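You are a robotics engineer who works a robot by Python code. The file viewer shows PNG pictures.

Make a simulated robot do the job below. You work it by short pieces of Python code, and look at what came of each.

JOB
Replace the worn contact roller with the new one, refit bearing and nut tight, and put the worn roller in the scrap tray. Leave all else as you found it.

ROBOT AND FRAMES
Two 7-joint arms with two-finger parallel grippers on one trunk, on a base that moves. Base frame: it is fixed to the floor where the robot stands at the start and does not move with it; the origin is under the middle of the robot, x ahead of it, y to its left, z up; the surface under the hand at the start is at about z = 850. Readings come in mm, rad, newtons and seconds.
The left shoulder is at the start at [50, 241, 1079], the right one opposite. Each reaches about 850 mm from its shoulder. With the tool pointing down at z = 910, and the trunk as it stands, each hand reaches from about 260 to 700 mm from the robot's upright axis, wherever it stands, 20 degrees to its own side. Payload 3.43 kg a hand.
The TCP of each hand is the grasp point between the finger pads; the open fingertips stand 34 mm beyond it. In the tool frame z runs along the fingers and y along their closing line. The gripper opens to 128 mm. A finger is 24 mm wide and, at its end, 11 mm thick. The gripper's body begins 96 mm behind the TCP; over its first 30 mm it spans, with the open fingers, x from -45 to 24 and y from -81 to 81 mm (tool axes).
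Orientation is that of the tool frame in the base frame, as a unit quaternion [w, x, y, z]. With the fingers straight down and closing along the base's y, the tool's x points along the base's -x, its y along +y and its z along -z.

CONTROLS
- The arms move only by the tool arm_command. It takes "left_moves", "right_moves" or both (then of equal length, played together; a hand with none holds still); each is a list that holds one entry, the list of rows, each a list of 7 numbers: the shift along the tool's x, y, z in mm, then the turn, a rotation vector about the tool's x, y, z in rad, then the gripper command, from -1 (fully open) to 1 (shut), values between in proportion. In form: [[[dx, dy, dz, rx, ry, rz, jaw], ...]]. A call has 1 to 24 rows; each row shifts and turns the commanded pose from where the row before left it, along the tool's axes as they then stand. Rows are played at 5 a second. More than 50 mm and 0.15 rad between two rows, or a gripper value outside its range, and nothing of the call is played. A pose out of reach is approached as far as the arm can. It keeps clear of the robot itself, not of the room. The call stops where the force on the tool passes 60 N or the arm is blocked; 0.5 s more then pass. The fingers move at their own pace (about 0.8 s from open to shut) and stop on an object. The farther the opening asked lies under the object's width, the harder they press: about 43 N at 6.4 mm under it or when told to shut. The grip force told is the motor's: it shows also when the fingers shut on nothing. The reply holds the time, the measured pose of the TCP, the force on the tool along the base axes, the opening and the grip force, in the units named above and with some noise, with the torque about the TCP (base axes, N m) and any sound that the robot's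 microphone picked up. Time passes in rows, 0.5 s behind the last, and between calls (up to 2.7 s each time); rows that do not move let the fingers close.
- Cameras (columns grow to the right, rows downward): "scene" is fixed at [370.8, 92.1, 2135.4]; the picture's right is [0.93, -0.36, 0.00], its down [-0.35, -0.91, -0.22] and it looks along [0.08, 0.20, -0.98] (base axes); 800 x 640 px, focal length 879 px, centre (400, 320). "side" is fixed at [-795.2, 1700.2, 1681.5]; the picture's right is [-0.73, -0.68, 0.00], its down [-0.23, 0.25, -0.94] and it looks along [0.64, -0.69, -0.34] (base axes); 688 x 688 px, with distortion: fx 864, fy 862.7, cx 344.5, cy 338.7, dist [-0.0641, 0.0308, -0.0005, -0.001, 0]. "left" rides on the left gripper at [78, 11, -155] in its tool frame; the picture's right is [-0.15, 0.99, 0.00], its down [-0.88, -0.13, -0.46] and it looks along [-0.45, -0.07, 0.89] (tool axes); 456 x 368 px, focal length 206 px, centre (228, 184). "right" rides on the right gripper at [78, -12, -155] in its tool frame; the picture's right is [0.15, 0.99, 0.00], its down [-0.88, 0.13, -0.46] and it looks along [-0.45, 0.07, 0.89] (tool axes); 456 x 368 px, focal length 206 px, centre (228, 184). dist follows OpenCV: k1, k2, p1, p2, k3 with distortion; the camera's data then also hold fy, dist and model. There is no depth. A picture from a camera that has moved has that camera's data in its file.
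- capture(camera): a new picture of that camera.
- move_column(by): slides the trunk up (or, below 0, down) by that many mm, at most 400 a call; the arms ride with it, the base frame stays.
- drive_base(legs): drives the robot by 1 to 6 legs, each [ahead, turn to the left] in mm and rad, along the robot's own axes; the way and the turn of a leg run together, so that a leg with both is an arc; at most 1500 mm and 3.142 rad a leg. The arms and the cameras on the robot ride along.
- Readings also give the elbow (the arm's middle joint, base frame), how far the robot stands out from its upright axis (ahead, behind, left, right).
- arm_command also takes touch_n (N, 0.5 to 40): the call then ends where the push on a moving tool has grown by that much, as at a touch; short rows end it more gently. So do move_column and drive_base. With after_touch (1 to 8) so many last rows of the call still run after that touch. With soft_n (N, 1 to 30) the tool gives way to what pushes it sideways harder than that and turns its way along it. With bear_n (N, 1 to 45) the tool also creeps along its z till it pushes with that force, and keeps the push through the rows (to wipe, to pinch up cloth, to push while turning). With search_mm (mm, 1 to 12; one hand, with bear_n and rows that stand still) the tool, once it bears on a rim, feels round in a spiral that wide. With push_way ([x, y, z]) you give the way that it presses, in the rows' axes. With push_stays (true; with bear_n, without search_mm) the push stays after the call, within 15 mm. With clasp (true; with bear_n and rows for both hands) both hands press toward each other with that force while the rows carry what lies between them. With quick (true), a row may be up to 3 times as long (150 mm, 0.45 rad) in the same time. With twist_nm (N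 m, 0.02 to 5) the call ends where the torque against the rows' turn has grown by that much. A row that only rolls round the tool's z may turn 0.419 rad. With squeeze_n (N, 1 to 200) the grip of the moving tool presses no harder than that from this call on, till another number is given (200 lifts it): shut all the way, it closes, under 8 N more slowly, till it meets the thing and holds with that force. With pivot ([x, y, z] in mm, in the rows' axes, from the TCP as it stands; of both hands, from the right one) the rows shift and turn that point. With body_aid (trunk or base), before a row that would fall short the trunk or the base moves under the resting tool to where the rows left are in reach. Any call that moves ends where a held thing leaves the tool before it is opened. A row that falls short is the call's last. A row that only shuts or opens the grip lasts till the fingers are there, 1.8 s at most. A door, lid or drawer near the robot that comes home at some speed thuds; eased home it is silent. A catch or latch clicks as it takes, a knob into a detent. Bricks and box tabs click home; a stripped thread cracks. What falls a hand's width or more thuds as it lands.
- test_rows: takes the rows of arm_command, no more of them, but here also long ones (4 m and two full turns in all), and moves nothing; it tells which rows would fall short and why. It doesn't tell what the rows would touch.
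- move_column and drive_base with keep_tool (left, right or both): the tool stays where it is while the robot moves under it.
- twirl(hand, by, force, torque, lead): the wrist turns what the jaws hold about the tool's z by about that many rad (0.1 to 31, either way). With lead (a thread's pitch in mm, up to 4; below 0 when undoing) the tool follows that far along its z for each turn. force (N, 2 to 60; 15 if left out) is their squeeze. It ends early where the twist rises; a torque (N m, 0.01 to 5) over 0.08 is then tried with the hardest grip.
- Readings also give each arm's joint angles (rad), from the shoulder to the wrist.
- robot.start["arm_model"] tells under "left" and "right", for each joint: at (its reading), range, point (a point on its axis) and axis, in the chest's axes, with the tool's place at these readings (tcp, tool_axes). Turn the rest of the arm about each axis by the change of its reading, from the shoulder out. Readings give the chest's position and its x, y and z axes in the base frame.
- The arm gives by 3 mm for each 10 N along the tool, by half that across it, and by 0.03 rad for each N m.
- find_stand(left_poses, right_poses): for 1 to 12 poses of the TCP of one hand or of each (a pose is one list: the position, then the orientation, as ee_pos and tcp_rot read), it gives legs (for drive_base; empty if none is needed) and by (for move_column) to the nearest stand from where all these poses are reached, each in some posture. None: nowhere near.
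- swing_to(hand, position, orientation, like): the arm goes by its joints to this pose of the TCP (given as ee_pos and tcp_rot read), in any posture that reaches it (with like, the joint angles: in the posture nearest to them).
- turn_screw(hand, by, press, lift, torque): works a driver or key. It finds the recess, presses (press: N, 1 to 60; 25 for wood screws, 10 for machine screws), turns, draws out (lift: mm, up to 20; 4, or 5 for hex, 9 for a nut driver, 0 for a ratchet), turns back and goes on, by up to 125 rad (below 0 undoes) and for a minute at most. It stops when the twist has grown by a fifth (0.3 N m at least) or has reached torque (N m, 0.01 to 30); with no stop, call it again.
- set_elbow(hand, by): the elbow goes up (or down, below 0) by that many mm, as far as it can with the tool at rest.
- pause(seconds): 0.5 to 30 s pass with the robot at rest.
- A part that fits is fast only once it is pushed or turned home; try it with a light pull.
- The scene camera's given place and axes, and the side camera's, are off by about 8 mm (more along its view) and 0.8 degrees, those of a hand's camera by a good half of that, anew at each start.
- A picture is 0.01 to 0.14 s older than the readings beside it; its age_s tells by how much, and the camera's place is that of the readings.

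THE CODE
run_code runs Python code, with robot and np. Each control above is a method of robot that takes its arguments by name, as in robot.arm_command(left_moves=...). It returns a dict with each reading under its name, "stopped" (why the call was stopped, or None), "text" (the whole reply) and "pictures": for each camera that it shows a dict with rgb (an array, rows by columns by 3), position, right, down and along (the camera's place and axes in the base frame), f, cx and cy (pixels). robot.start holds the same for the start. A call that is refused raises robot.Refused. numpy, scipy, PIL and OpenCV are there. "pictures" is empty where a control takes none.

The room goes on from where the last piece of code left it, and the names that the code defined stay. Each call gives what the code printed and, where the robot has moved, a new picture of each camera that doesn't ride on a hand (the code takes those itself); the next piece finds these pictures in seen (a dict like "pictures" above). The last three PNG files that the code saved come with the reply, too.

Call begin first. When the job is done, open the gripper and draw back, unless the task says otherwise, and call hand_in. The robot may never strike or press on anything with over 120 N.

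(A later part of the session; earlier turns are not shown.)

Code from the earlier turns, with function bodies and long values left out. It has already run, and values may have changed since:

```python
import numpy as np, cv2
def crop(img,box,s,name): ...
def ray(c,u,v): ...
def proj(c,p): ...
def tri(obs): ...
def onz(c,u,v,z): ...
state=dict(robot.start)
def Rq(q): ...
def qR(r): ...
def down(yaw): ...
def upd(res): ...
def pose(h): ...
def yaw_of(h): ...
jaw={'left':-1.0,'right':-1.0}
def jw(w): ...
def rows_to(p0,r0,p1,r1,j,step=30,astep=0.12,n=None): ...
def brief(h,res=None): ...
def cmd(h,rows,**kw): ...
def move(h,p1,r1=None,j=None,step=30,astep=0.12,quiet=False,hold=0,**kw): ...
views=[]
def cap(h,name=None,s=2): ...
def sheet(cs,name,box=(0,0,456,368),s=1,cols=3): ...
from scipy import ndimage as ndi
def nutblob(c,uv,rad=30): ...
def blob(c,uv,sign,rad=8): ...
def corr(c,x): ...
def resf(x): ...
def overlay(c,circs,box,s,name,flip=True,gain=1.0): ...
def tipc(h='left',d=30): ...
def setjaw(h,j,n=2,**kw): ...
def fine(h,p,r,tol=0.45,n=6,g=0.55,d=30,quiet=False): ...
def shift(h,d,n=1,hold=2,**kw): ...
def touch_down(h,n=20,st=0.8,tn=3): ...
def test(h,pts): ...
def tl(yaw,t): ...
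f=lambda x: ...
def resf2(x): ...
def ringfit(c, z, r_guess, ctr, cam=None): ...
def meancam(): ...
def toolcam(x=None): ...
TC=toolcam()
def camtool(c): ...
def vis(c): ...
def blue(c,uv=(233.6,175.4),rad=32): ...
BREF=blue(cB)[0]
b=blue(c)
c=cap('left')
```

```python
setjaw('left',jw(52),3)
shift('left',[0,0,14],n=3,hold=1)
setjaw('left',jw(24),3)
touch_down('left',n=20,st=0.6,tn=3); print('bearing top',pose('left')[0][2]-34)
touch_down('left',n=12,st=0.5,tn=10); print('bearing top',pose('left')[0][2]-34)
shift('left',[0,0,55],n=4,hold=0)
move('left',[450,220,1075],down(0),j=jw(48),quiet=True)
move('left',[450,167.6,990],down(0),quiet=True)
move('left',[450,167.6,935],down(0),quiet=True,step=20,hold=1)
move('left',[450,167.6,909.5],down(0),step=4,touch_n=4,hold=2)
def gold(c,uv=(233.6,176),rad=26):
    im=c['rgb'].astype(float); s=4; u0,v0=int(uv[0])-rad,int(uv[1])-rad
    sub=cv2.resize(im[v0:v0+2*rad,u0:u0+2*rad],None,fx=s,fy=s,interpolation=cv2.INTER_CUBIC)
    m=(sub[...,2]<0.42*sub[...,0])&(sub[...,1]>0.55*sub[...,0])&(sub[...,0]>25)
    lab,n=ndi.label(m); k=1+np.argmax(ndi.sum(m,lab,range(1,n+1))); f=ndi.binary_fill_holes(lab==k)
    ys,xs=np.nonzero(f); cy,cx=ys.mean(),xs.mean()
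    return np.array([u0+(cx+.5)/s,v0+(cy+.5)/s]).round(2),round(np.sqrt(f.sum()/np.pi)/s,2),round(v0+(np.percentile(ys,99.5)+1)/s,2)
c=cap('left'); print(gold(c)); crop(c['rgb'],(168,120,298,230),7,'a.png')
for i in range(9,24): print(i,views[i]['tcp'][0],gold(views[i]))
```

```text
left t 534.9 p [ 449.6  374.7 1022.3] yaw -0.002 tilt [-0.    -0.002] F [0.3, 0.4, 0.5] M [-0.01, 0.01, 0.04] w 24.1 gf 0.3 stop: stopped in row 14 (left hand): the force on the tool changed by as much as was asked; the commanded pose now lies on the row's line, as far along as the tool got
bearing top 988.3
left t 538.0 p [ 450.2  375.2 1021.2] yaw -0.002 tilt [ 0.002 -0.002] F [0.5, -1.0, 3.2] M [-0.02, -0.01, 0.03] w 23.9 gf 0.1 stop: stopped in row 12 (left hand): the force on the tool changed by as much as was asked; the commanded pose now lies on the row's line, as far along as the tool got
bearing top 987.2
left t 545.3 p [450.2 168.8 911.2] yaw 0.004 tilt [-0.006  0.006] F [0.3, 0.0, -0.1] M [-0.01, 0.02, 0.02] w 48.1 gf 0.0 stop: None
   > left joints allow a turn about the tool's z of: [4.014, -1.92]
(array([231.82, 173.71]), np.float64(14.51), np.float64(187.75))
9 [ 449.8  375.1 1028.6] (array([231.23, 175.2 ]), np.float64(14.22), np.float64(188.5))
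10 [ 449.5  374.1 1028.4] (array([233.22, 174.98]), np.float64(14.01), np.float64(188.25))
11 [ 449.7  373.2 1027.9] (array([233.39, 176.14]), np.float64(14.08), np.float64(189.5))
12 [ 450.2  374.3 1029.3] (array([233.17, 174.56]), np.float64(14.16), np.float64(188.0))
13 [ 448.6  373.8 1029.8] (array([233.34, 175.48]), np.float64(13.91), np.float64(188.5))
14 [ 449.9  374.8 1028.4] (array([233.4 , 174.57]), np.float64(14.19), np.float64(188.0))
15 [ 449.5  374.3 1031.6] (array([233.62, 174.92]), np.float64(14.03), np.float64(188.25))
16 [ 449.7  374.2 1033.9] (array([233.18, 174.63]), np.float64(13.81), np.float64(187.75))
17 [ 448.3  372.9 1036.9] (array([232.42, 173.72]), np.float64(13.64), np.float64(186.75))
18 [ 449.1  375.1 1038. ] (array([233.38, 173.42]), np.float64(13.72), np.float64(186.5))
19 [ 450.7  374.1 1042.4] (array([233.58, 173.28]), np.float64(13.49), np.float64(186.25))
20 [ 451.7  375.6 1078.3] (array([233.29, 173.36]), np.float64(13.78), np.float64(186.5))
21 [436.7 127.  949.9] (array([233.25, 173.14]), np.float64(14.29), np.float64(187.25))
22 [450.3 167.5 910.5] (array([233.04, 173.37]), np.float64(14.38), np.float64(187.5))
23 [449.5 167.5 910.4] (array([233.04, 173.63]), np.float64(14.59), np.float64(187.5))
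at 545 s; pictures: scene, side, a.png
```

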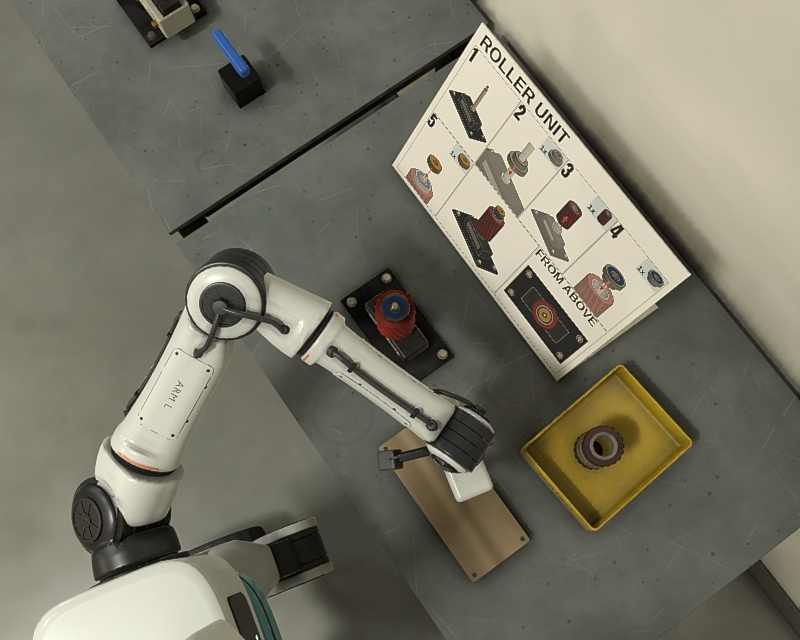

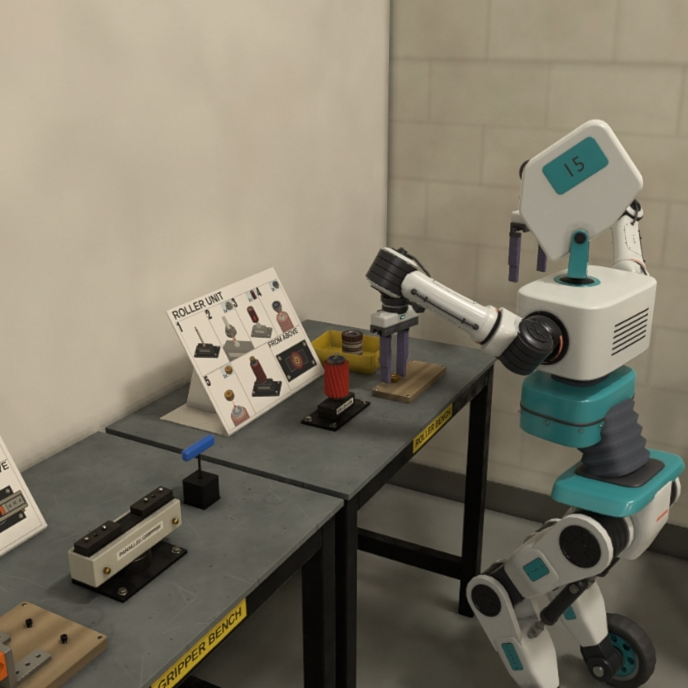

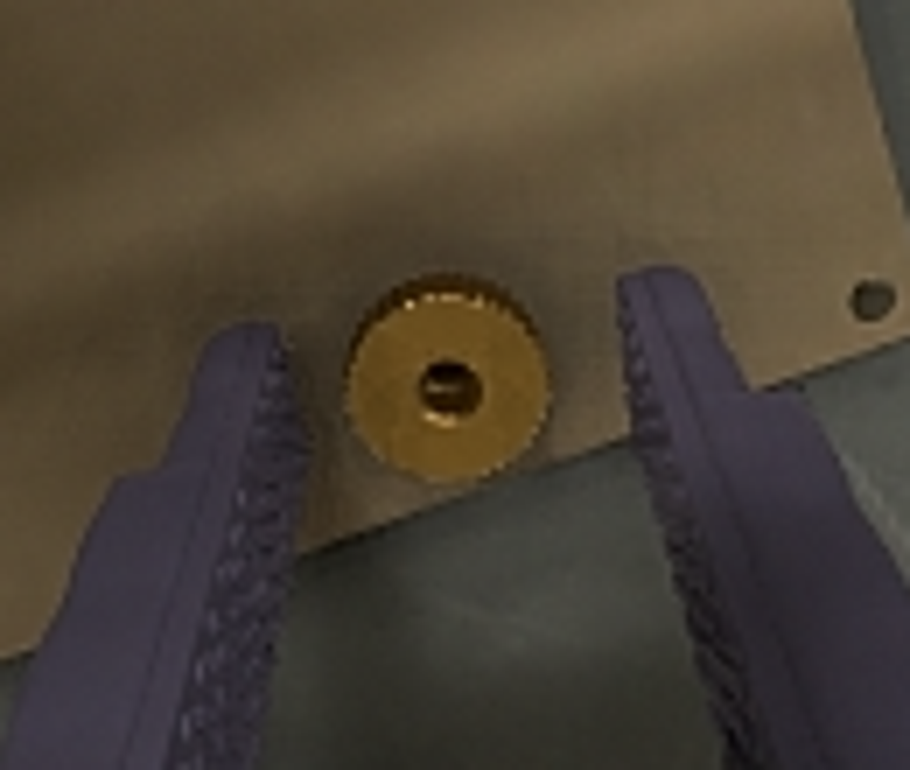

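```python
shift('left',[0,-1.2,-1.3],hold=3); brief('left')
c=cap('left'); print(gold(c),camtool(c)[0])
setjaw('left',1.0,5,squeeze_n=25); upd(robot.pause(seconds=0.5)); brief('left')
c=cap('left'); print(gold(c),camtool(c)[0])
shift('left',[0,0,30],n=6,hold=1); brief('left')
move('left',[448,180,1020],down(0),quiet=True)
move('left',[448,250,1085],down(0),quiet=True)
move('left',[449.4,374.4,1085],down(0),quiet=True,hold=1)
shift('left',[0,0,-32],n=6,hold=2,touch_n=4); brief('left')
c=cap('left'); print(gold(c),vis(c)[0])
crop(c['rgb'],(168,110,298,220),7,'a.png')
```

```text
left t 546.2 p [449.8 166.1 909.4] yaw 0.004 tilt [-0.004  0.006] F [-0.7, -0.6, -0.1] M [0.0, 0.03, 0.02] w 48.1 gf 0.1 stop: None
(array([233.85, 173.53]), np.float64(14.57), np.float64(187.5)) [449.3513365  166.45053885 908.9487412 ]
left t 548.7 p [449.8 166.3 909.4] yaw 0.004 tilt [-0.004  0.006] F [0.1, -0.5, 0.2] M [0.0, -0.01, 0.04] w 28.0 gf 25.2 stop: None
(array([233.21, 173.79]), np.float64(14.38), np.float64(188.25)) [449.26429233 166.71679927 908.85068355]
left t 550.3 p [449.9 166.2 939.9] yaw 0.004 tilt [-0.004  0.006] F [0.2, -0.2, 0.4] M [0.0, -0.01, -0.01] w 28.0 gf 24.7 stop: None
left t 556.1 p [ 450.2  374.2 1054. ] yaw -0.002 tilt [0.002 0.004] F [-0.1, 0.3, -0.8] M [-0.01, -0.01, 0.0] w 28.0 gf 25.1 stop: None
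reading [ 450.2  374.2 1054. ] camera says [ 449.6  375.8 1053.3] [0.    0.004] bolts ['b1', 'b2', 'b3', 'b4'] add [ 0.11 -0.81]
(array([233.15, 173.93]), np.float64(13.95), np.float64(187.5)) [ 449.70006551  374.96321287 1053.34841535]
at 556 s; pictures: scene, side, a.png
```

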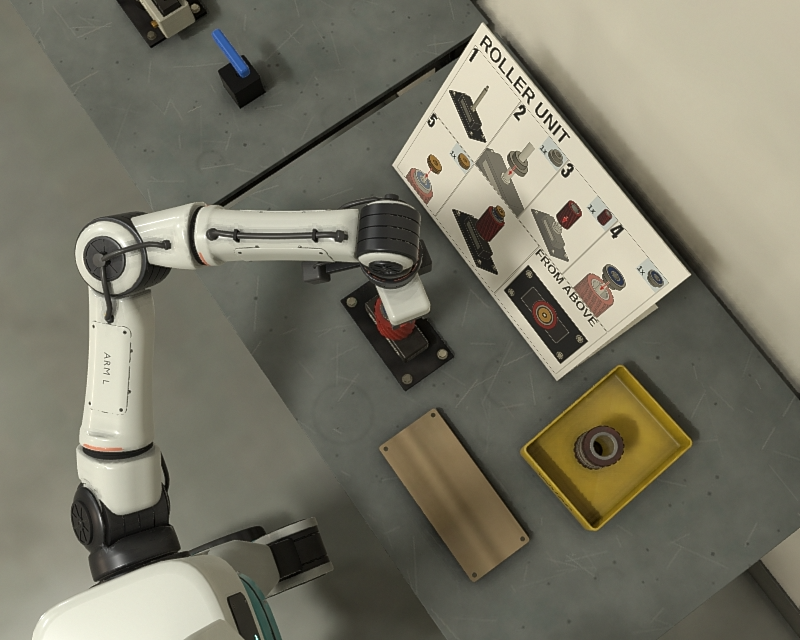

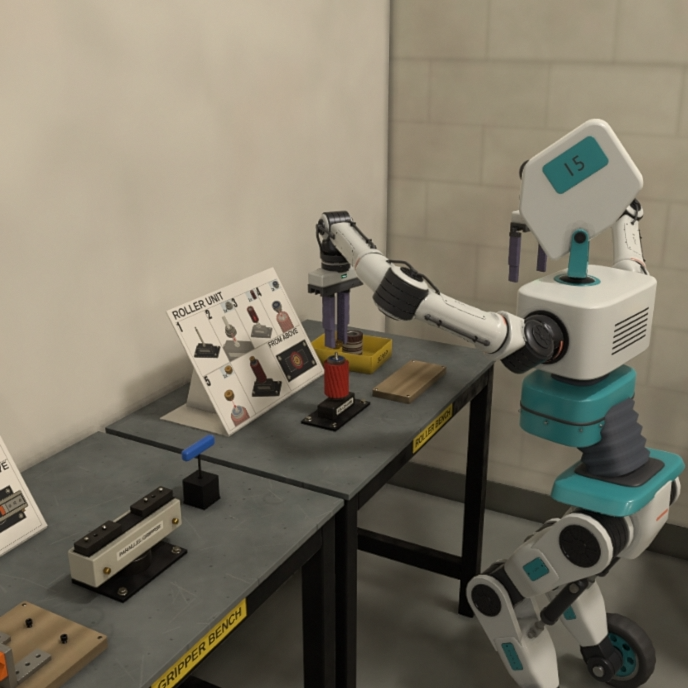

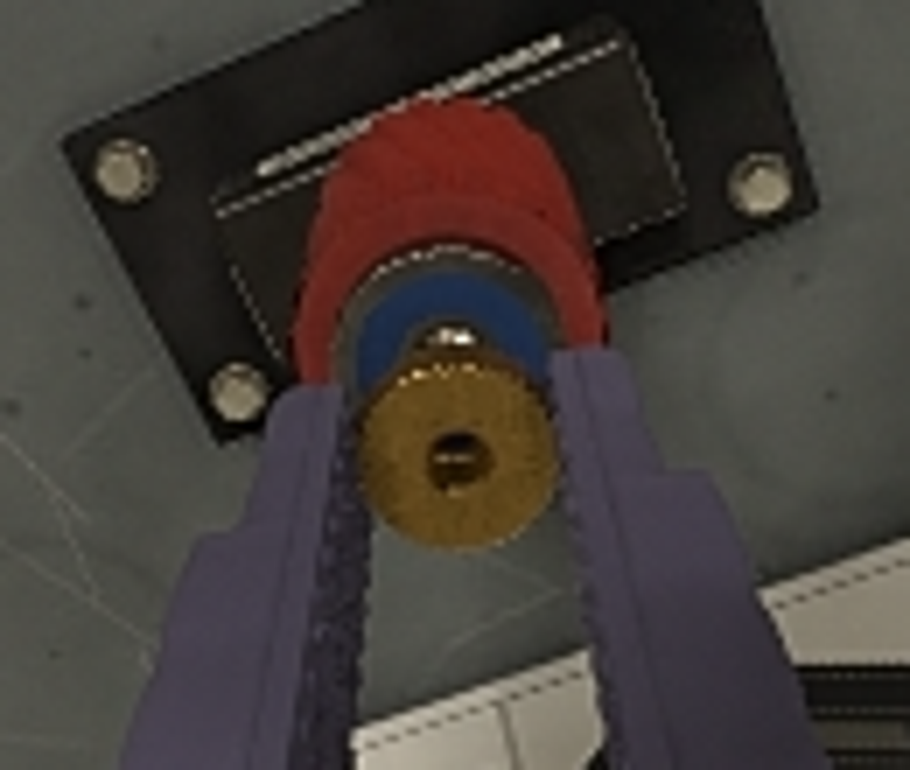

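```python
shift('left',[0,-0.6,-6],n=3,hold=3)
c=cap('left'); print(vis(c)[0])
res=touch_down('left',n=24,st=0.6,tn=3)
c=cap('left'); print(gold(c),vis(c)[0]); crop(c['rgb'],(168,120,298,230),7,'a.png')
```

```text
reading [ 449.6  374.  1049. ] camera says [ 449.5  374.  1048.3] [0.001 0.003] bolts ['b1', 'b2', 'b3', 'b4'] add [-0.15  0.08]
[ 449.32965139  374.11998388 1048.30580118]
left t 562.9 p [ 448.5  374.1 1034.9] yaw -0.004 tilt [0.002 0.002] F [1.3, -0.7, 0.1] M [-0.03, -0.05, -0.02] w 27.9 gf 25.1 stop: stopped in row 24 (left hand): the force on the tool changed by as much as was asked; the commanded pose now lies on the row's line, as far along as the tool got
reading [ 448.5  374.1 1034.9] camera says [ 449.8  375.1 1035.9] [0.004 0.002] bolts ['b1', 'b2', 'b3', 'b4'] add [-0.92 -0.8 ]
(array([233.23, 174.09]), np.float64(13.94), np.float64(187.25)) [ 448.89044158  374.30019535 1035.87764825]
at 563 s; pictures: scene, side, a.png
```

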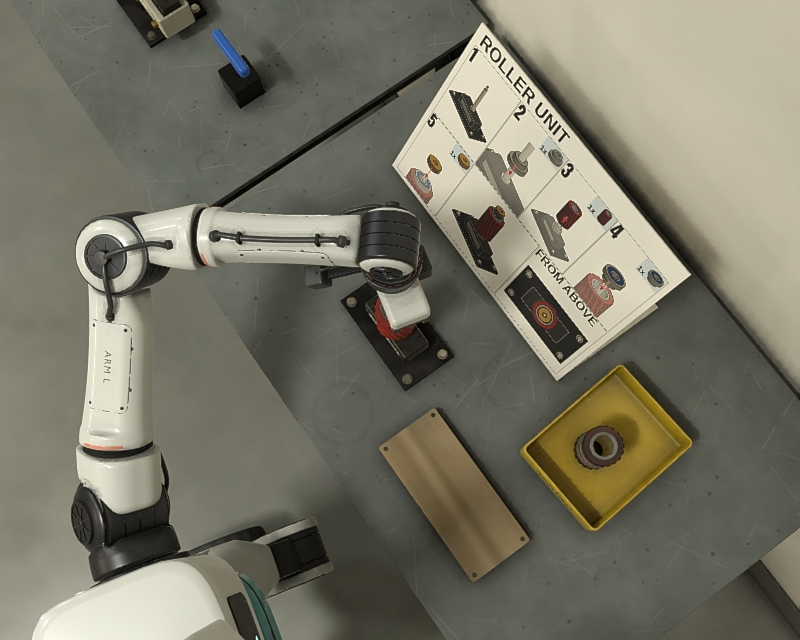

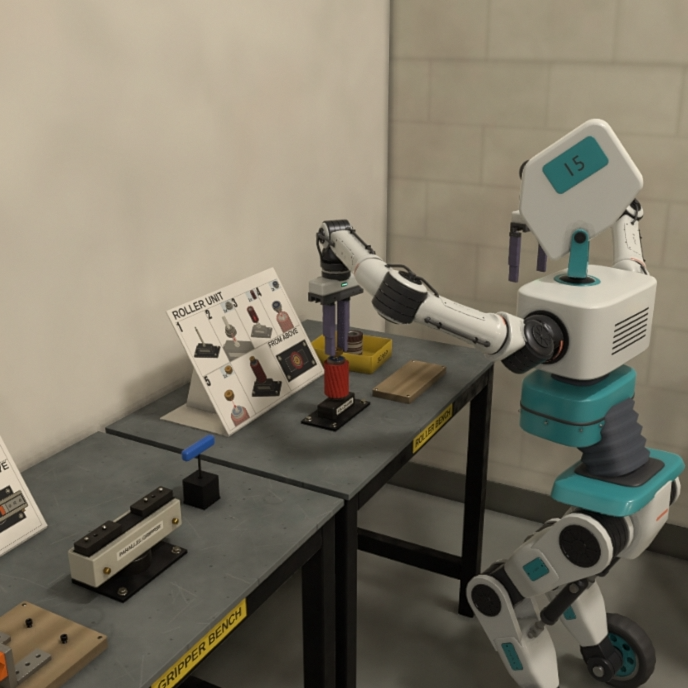

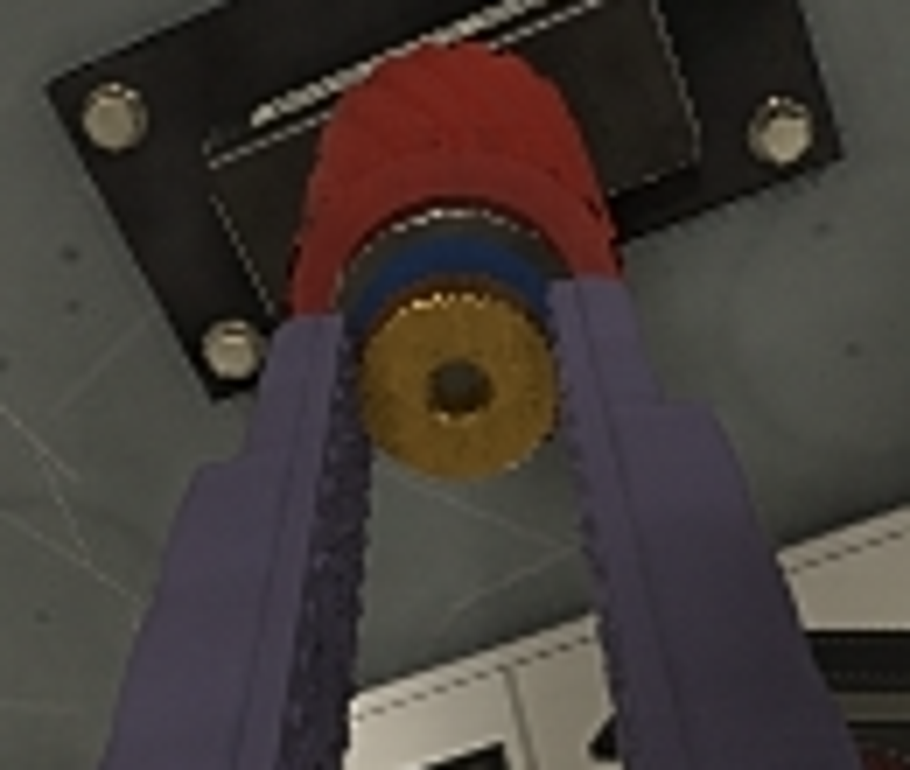

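```python
res=cmd('left',[[0,0,0,0,0,-0.14,1.0]]*15,bear_n=4); brief('left',res)
for i in range(4):
    res=cmd('left',[[0,0,0,0,0,0.13,1.0]]*9,bear_n=5,twist_nm=0.2); brief('left',res)
    if res['stopped']: break
c=cap('left'); print(gold(c),vis(c)[0]); crop(c['rgb'],(168,120,298,230),7,'a.png')
```

```text
left t 566.3 p [ 448.9  374.4 1031.6] yaw 2.093 tilt [-0.003  0.006] F [0.8, 0.6, 2.5] M [0.01, -0.02, -0.16] w 28.7 gf 24.3 stop: None
   > left joints allow a turn about the tool's z of: [5.585, -0.698]
left t 568.6 p [ 449.8  375.  1029.6] yaw 0.929 tilt [0.005 0.003] F [2.1, 0.1, 4.6] M [-0.05, -0.08, 0.0] w 28.3 gf 24.0 stop: None
   > left joints allow a turn about the tool's z of: [4.363, -1.92]
left t 570.8 p [ 449.8  374.4 1031.2] yaw -0.239 tilt [ 0.004 -0.   ] F [2.4, -0.8, 4.7] M [-0.13, -0.04, 0.02] w 28.3 gf 24.1 stop: None
   > left joints allow a turn about the tool's z of: [3.142, -2.967]
left t 573.0 p [ 450.7  372.4 1030.5] yaw -1.407 tilt [ 0.003 -0.003] F [0.9, -1.4, 3.3] M [0.0, -0.07, 0.04] w 28.3 gf 24.1 stop: None
   > left joints allow a turn about the tool's z of: [2.094, -4.189]
left t 575.2 p [ 450.2  372.7 1030.1] yaw -2.576 tilt [-0.002 -0.001] F [-1.1, -0.8, 4.2] M [-0.13, -0.1, 0.03] w 28.3 gf 24.0 stop: None
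   > left joints allow a turn about the tool's z of: [0.873, -5.411]
reading [ 450.2  372.7 1030.1] camera says [ 449.2  374.5 1030.3] [-0.001 -0.001] bolts ['b1', 'b2', 'b3', 'b4'] add [-1.11  0.03]
(array([230.7 , 168.13]), np.float64(5.14), np.float64(185.75)) [ 448.14046344  374.5600829  1030.31892028]
at 575 s; pictures: scene, side, a.png
```

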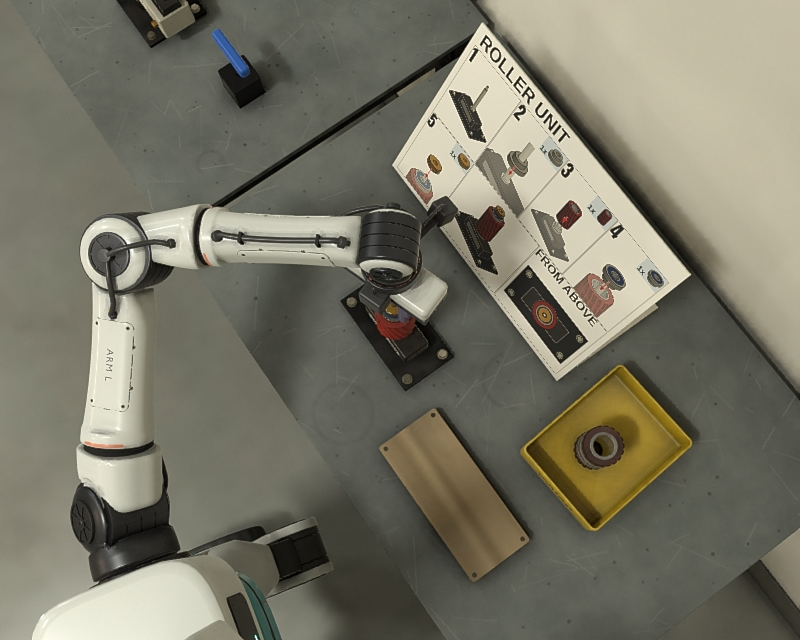

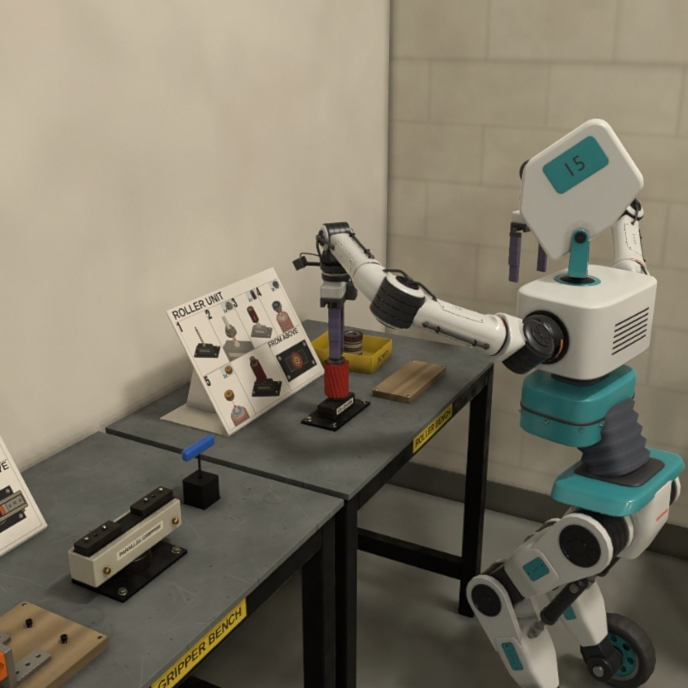

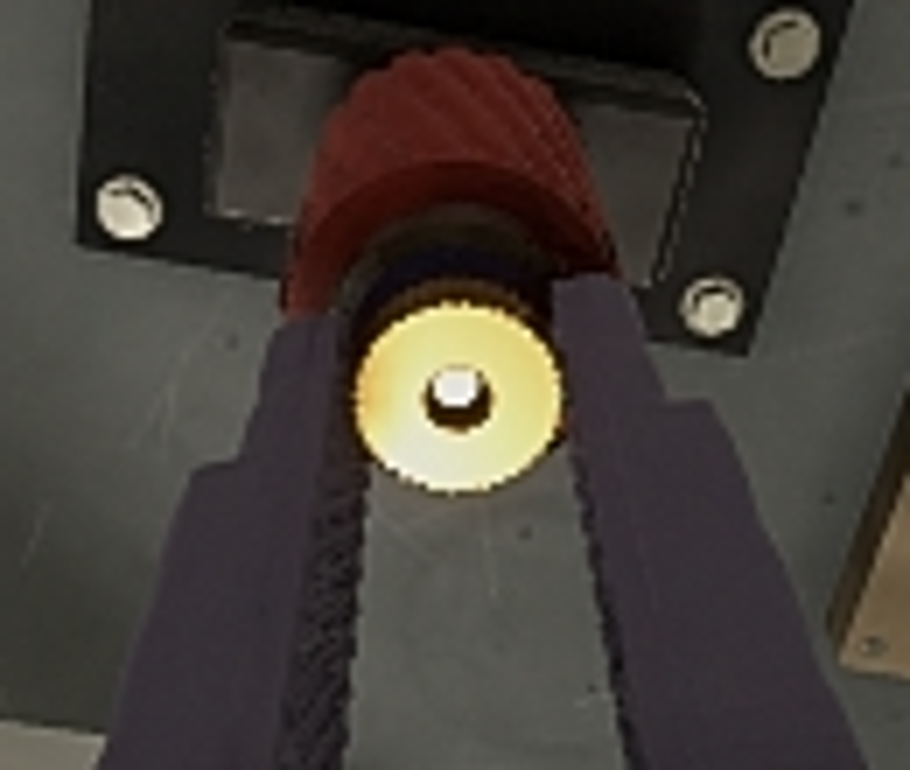

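```python
res=shift('left',[0,0,4],n=10,hold=0,touch_n=9); brief('left',res)
res=upd(robot.pause(seconds=0.6)); brief('left')
c=cap('left'); crop(c['rgb'],(168,120,298,230),7,'a.png')
```

```text
left t 577.3 p [ 450.2  372.8 1030.1] yaw -2.585 tilt [ 0.001 -0.002] F [-1.3, -3.0, -3.2] M [-0.1, -0.06, 0.02] w 28.3 gf 24.3 stop: None
   > left joints allow a turn about the tool's z of: [0.873, -5.411]
left t 577.9 p [ 450.2  372.9 1030.1] yaw -2.587 tilt [-0.001 -0.004] F [0.2, -3.3, -3.0] M [-0.09, -0.06, 0.01] w 28.3 gf 24.0 stop: None
at 578 s; pictures: scene, side, a.png
```

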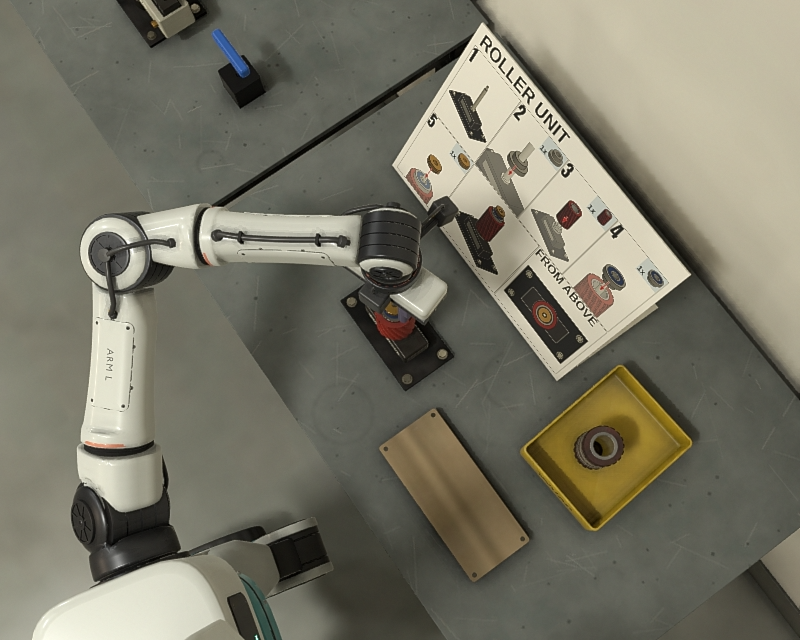

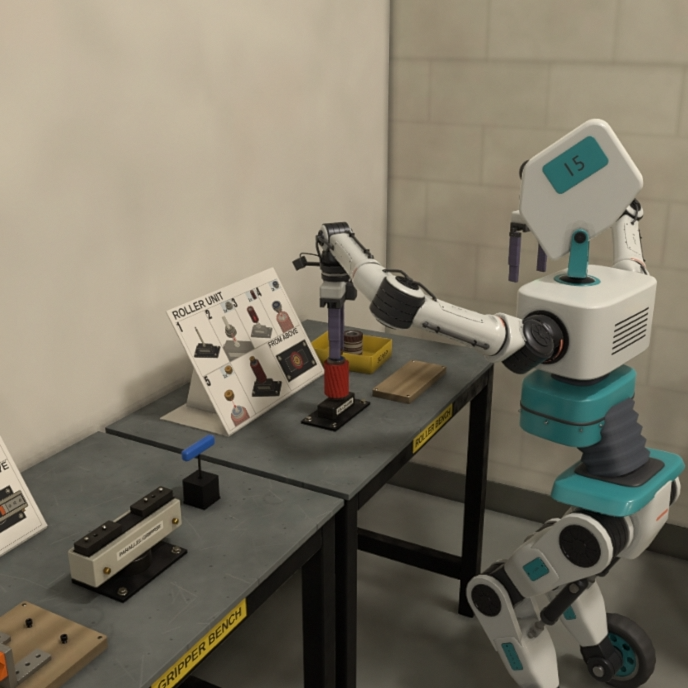

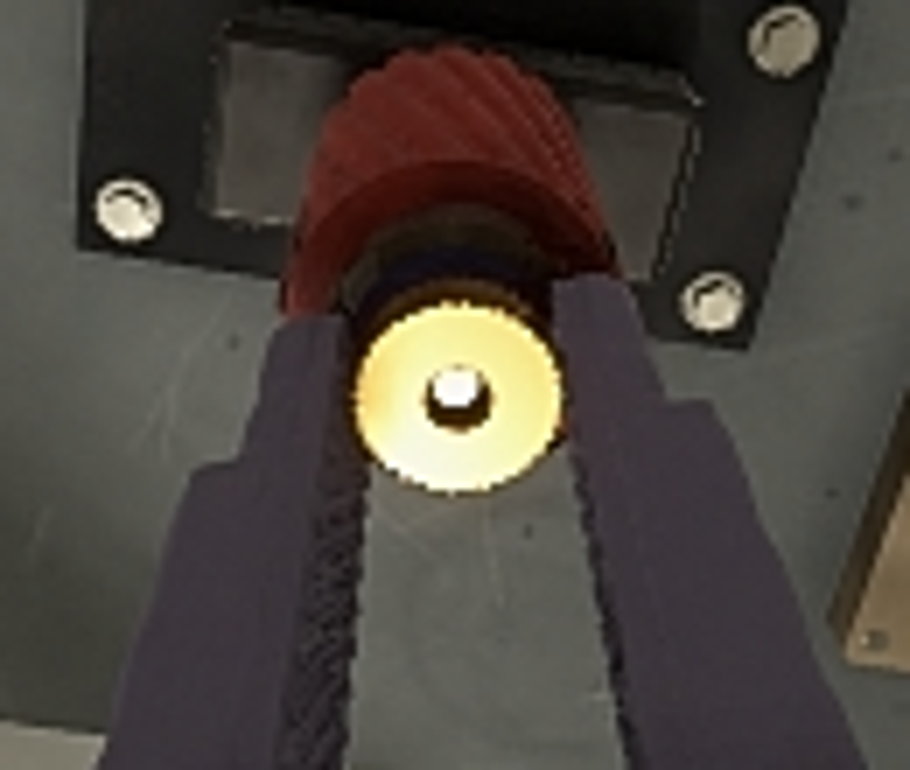

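```python
shift('left',[0,0,-1.5],hold=1)
setjaw('left',jw(44),3); brief('left')
move('left',[449.6,374.4,1052],pose('left')[1],step=8,quiet=True)
move('left',[449.6,374.4,1052],down(0),quiet=True,hold=1)
setjaw('left',jw(8),3)
touch_down('left',n=24,st=0.6,tn=3); Z1=pose('left')[0][2]; c=cap('left'); print('nut top',Z1-34,vis(c)[0])
shift('left',[0,0,3]); setjaw('left',jw(42),3)
shift('left',[0,0,-11.5],n=4,hold=3,touch_n=5); brief('left')
c=cap('left'); print(gold(c),vis(c)[0]); crop(c['rgb'],(168,120,298,230),7,'a.png')
```

```text
left t 579.6 p [ 447.7  374.4 1031. ] yaw -2.587 tilt [0.001 0.002] F [0.7, 0.1, -0.1] M [-0.02, 0.0, -0.03] w 43.7 gf 0.1 stop: None
left t 592.2 p [ 451.2  374.  1040.6] yaw 0.004 tilt [-0.002  0.002] F [-0.4, -0.5, 0.0] M [0.02, 0.03, -0.01] w 8.2 gf 0.0 stop: stopped in row 19 (left hand): the force on the tool changed by as much as was asked; the commanded pose now lies on the row's line, as far along as the tool got
reading [ 451.2  374.  1040.6] camera says [ 450.9  374.9 1041.4] [-0.002 -0.   ] bolts ['b1', 'b2', 'b3', 'b4'] add [-0.37 -0.07]
nut top 1006.5999999999999 [ 450.56387903  374.8442973  1041.42288134]
left t 595.9 p [ 451.8  375.7 1033. ] yaw 0.004 tilt [-0.002  0.002] F [-0.3, -0.1, -0.7] M [0.0, -0.01, 0.02] w 42.5 gf 0.1 stop: None
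reading [ 451.8  375.7 1033. ] camera says [ 450.5  375.  1033.9] [-0.002  0.001] bolts ['b1', 'b2', 'b4'] add [-0.01 -0.2 ]
(array([232.27, 173.38]), np.float64(13.99), np.float64(186.75)) [ 450.51324419  374.83196101 1033.86028136]
at 596 s; pictures: scene, side, a.png
```

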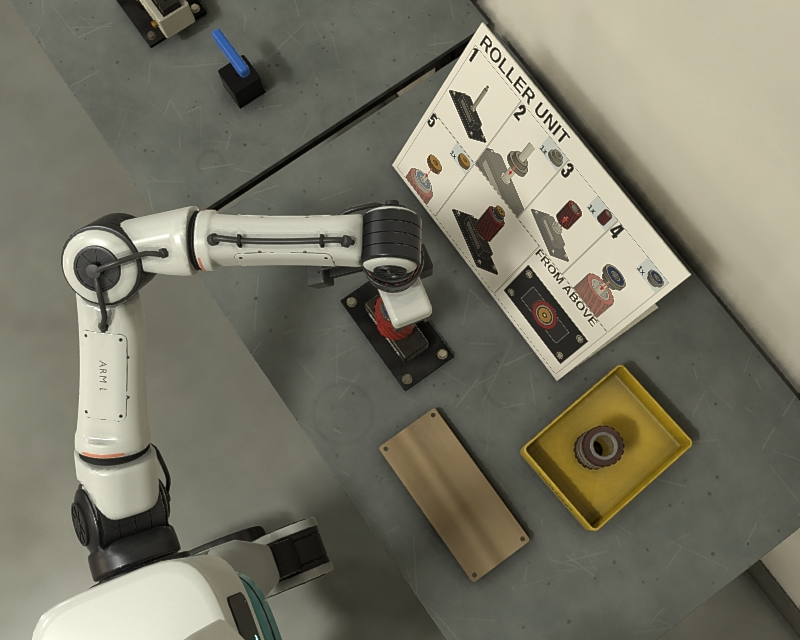

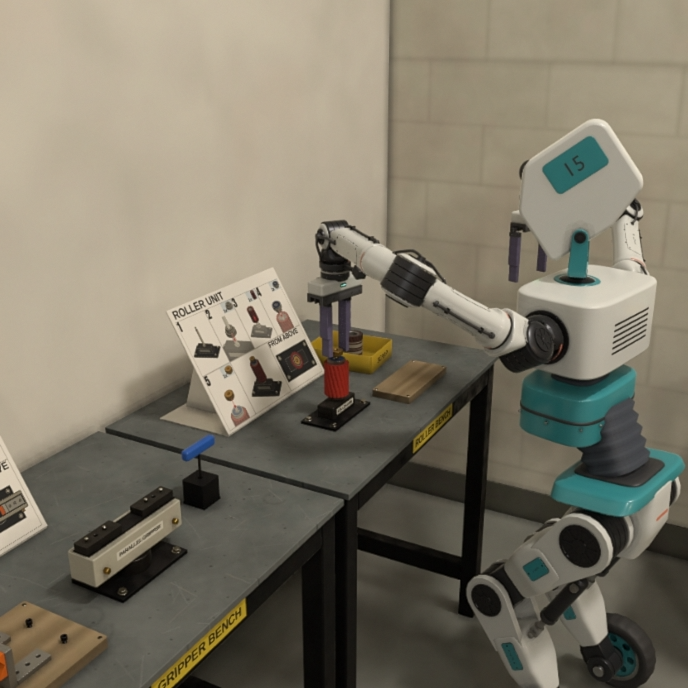

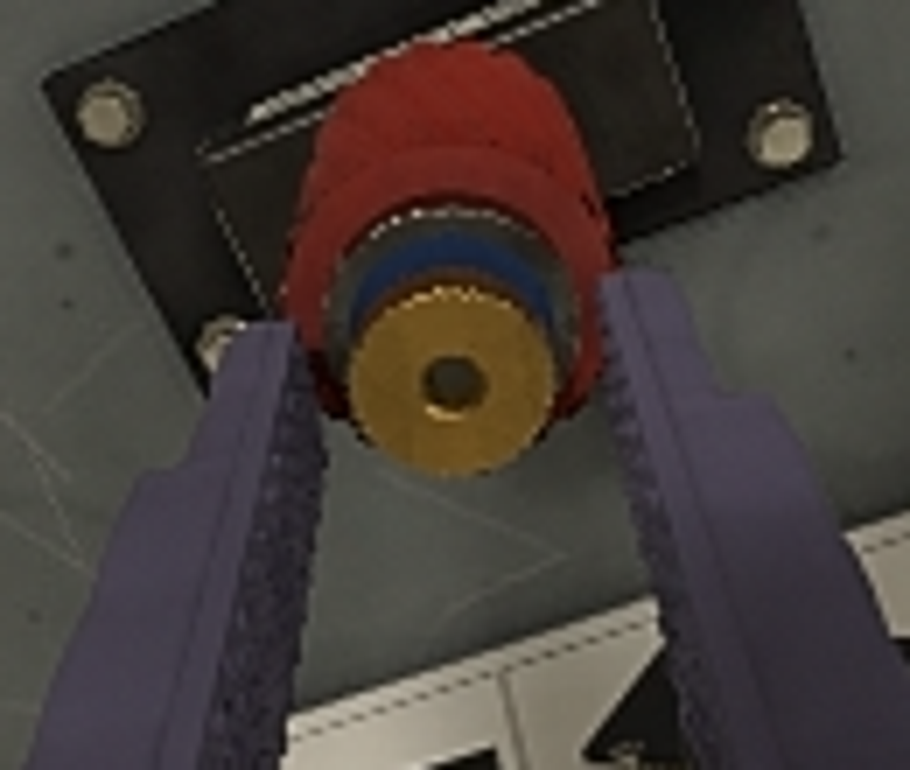

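```python
shift('left',[-1.0,-0.6,-1.0],hold=3)
c=cap('left'); print(gold(c),vis(c)[0])
res=upd(robot.twirl(hand='left',by=25,force=15,lead=1.25)); brief('left',res)
jaw['left']=jw(state['left_gripper_width'])
c=cap('left'); print(vis(c)[0]); crop(c['rgb'],(168,120,298,230),7,'a.png')
```

```text
reading [ 450.1  374.5 1031.4] camera says [ 450.1  375.1 1032.5] [-0.003 -0.001] bolts ['b1', 'b2', 'b4'] add [ 0.11 -0.95]
(array([233.49, 174.46]), np.float64(14.28), np.float64(187.75)) [ 450.2075525   374.1666065  1032.45516621]
left t 659.5 p [ 448.9  374.8 1026.8] yaw 3.122 tilt [-0.004  0.014] F [0.0, 0.6, -0.4] M [0.01, 0.02, 0.02] w 44.8 gf 0.1 stop: None
   > fingers rolled: 18.85
   > strokes: 7
reading [ 448.9  374.8 1026.8] camera says [ 449.5  374.4 1028.8] [-0.003  0.015] bolts ['b2', 'b3', 'b4'] add [0.36 0.11]
[ 449.87599188  374.56075199 1028.83244317]
at 660 s; pictures: scene, side, a.png
```

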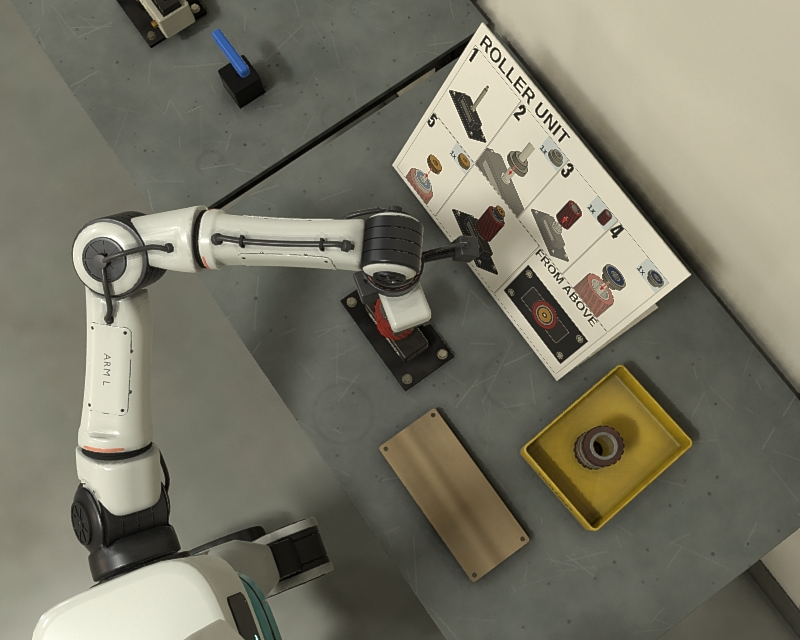

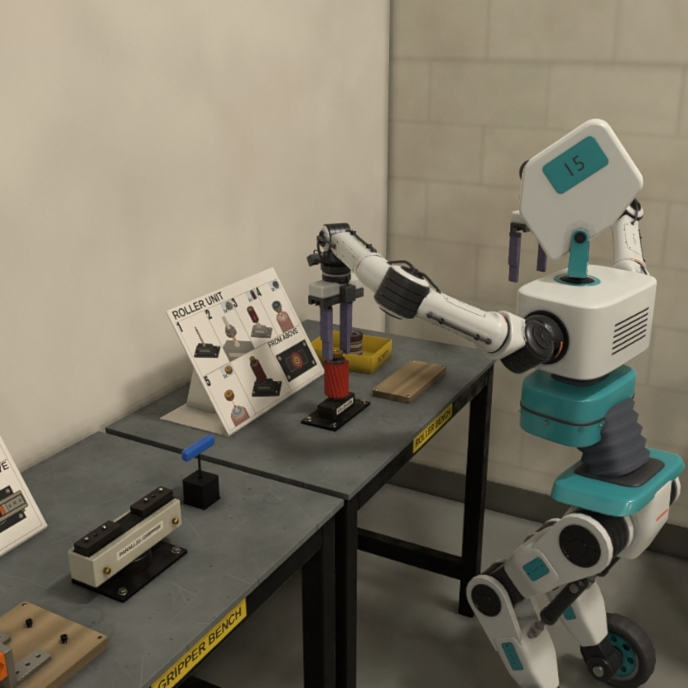

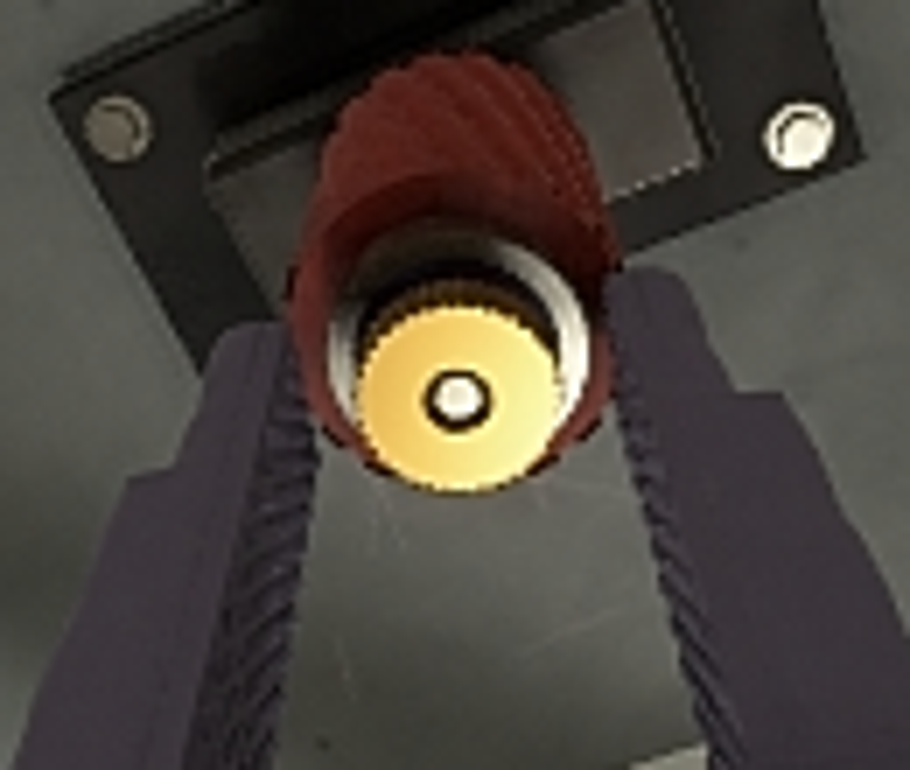

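```python
print(state['left_joint angles'])
res=cmd('left',[[0,0,0,0,0,-0.3,jaw['left']]]*14+[[0,0,0,0,0,0,jaw['left']]]*2); brief('left',res)
yw=yaw_of('left')
move('left',[449.6,374.4,1028.3],down(yw),hold=3)
c=cap('left'); pv=vis(c)[0]; print(gold(c),pv)
setjaw('left',1.0,6,squeeze_n=200); upd(robot.pause(seconds=0.6)); brief('left')
for i in range(24):
    res=cmd('left',[[0,0,0.02,0,0,0.1,1.0],[0,0,0,0,0,0,1.0]]); brief('left')
    if state['left_moment'][2]>0.15 or res['stopped']: break
```

```text
[-0.661, 2.18, 0.885, 1.569, 2.032, -1.693, -2.702]
left t 662.9 p [ 449.   374.6 1027.1] yaw 1.045 tilt [-0.008  0.009] F [-0.2, -0.3, 0.5] M [-0.05, 0.0, 0.05] w 44.8 gf 0.0 stop: None
   > left joints allow a turn about the tool's z of: [4.538, -1.745]
left t 663.8 p [ 451.6  374.2 1028.2] yaw 1.044 tilt [-0.003  0.001] F [0.0, 0.4, -0.2] M [0.02, -0.02, -0.01] w 44.8 gf 0.1 stop: None
   > left joints allow a turn about the tool's z of: [4.538, -1.745]
reading [ 451.6  374.2 1028.2] camera says [ 450.8  374.1 1028.6] [-0.005  0.001] bolts ['b1', 'b3', 'b4'] add [0.84 0.24]
(array([234.35, 174.38]), np.float64(14.27), np.float64(187.75)) [ 451.6814955   374.32422479 1028.59201093]
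left t 666.2 p [ 449.9  373.6 1029.1] yaw 1.044 tilt [-0.001  0.002] F [-2.6, 1.0, 0.9] M [0.11, 0.11, -0.01] w 28.0 gf 42.8 stop: None
left t 666.8 p [ 450.   373.5 1029.1] yaw 0.941 tilt [-0.002  0.004] F [-2.4, 0.7, 0.1] M [-0.05, -0.01, 0.06] w 28.0 gf 43.4 stop: None
left t 667.3 p [ 450.   373.5 1029. ] yaw 0.841 tilt [-0.002  0.004] F [-3.3, 2.6, -0.4] M [-0.01, -0.01, 0.05] w 28.0 gf 42.8 stop: None
left t 667.8 p [ 450.   373.5 1029. ] yaw 0.741 tilt [-0.003  0.003] F [-3.0, 1.0, 0.2] M [0.01, 0.05, 0.04] w 28.0 gf 42.9 stop: None
left t 668.3 p [ 450.   373.4 1029. ] yaw 0.645 tilt [-0.001  0.002] F [-2.2, 1.7, 0.8] M [-0.03, -0.01, 0.06] w 28.0 gf 42.9 stop: None
left t 668.8 p [ 450.   373.5 1029. ] yaw 0.545 tilt [-0.002  0.001] F [-3.4, 0.7, 0.6] M [0.0, 0.02, 0.04] w 28.0 gf 43.3 stop: None
left t 669.2 p [ 450.   373.4 1029. ] yaw 0.448 tilt [-0.003  0.003] F [-2.0, 3.4, 0.3] M [-0.12, 0.02, 0.02] w 28.0 gf 43.1 stop: None
left t 669.8 p [ 450.1  373.4 1028.9] yaw 0.344 tilt [-0.005  0.005] F [-2.3, 2.6, 0.4] M [0.01, -0.03, 0.01] w 28.0 gf 42.9 stop: None
left t 670.3 p [ 450.1  373.3 1028.9] yaw 0.247 tilt [-0.003  0.006] F [-2.2, 1.9, -0.5] M [-0.05, -0.05, 0.05] w 28.0 gf 43.4 stop: None
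left t 670.8 p [ 450.1  373.3 1028.9] yaw 0.144 tilt [-0.002  0.004] F [-2.1, 3.7, -0.8] M [0.01, 0.02, 0.04] w 28.0 gf 43.2 stop: None
left t 671.3 p [ 450.2  373.3 1028.9] yaw 0.042 tilt [-0.004  0.004] F [-4.3, 1.2, 0.1] M [-0.02, 0.0, 0.04] w 28.0 gf 43.2 stop: None
left t 671.8 p [ 450.1  373.3 1028.9] yaw -0.058 tilt [-0.002  0.004] F [-4.6, 0.9, 0.5] M [-0.03, 0.02, 0.08] w 28.0 gf 43.2 stop: None
left t 672.3 p [ 450.1  373.3 1028.8] yaw -0.160 tilt [-0.002  0.004] F [-1.5, 0.5, -0.5] M [0.05, 0.17, 0.04] w 28.0 gf 42.8 stop: None
left t 672.8 p [ 450.1  373.3 1028.8] yaw -0.255 tilt [-0.003  0.004] F [-3.2, 0.7, -0.2] M [0.0, 0.03, 0.13] w 28.0 gf 43.1 stop: None
left t 673.3 p [ 450.2  373.2 1028.8] yaw -0.354 tilt [-0.001  0.004] F [-4.3, 0.2, -0.3] M [0.01, 0.0, 0.2] w 28.0 gf 43.5 stop: None
at 673 s; pictures: scene, side
```

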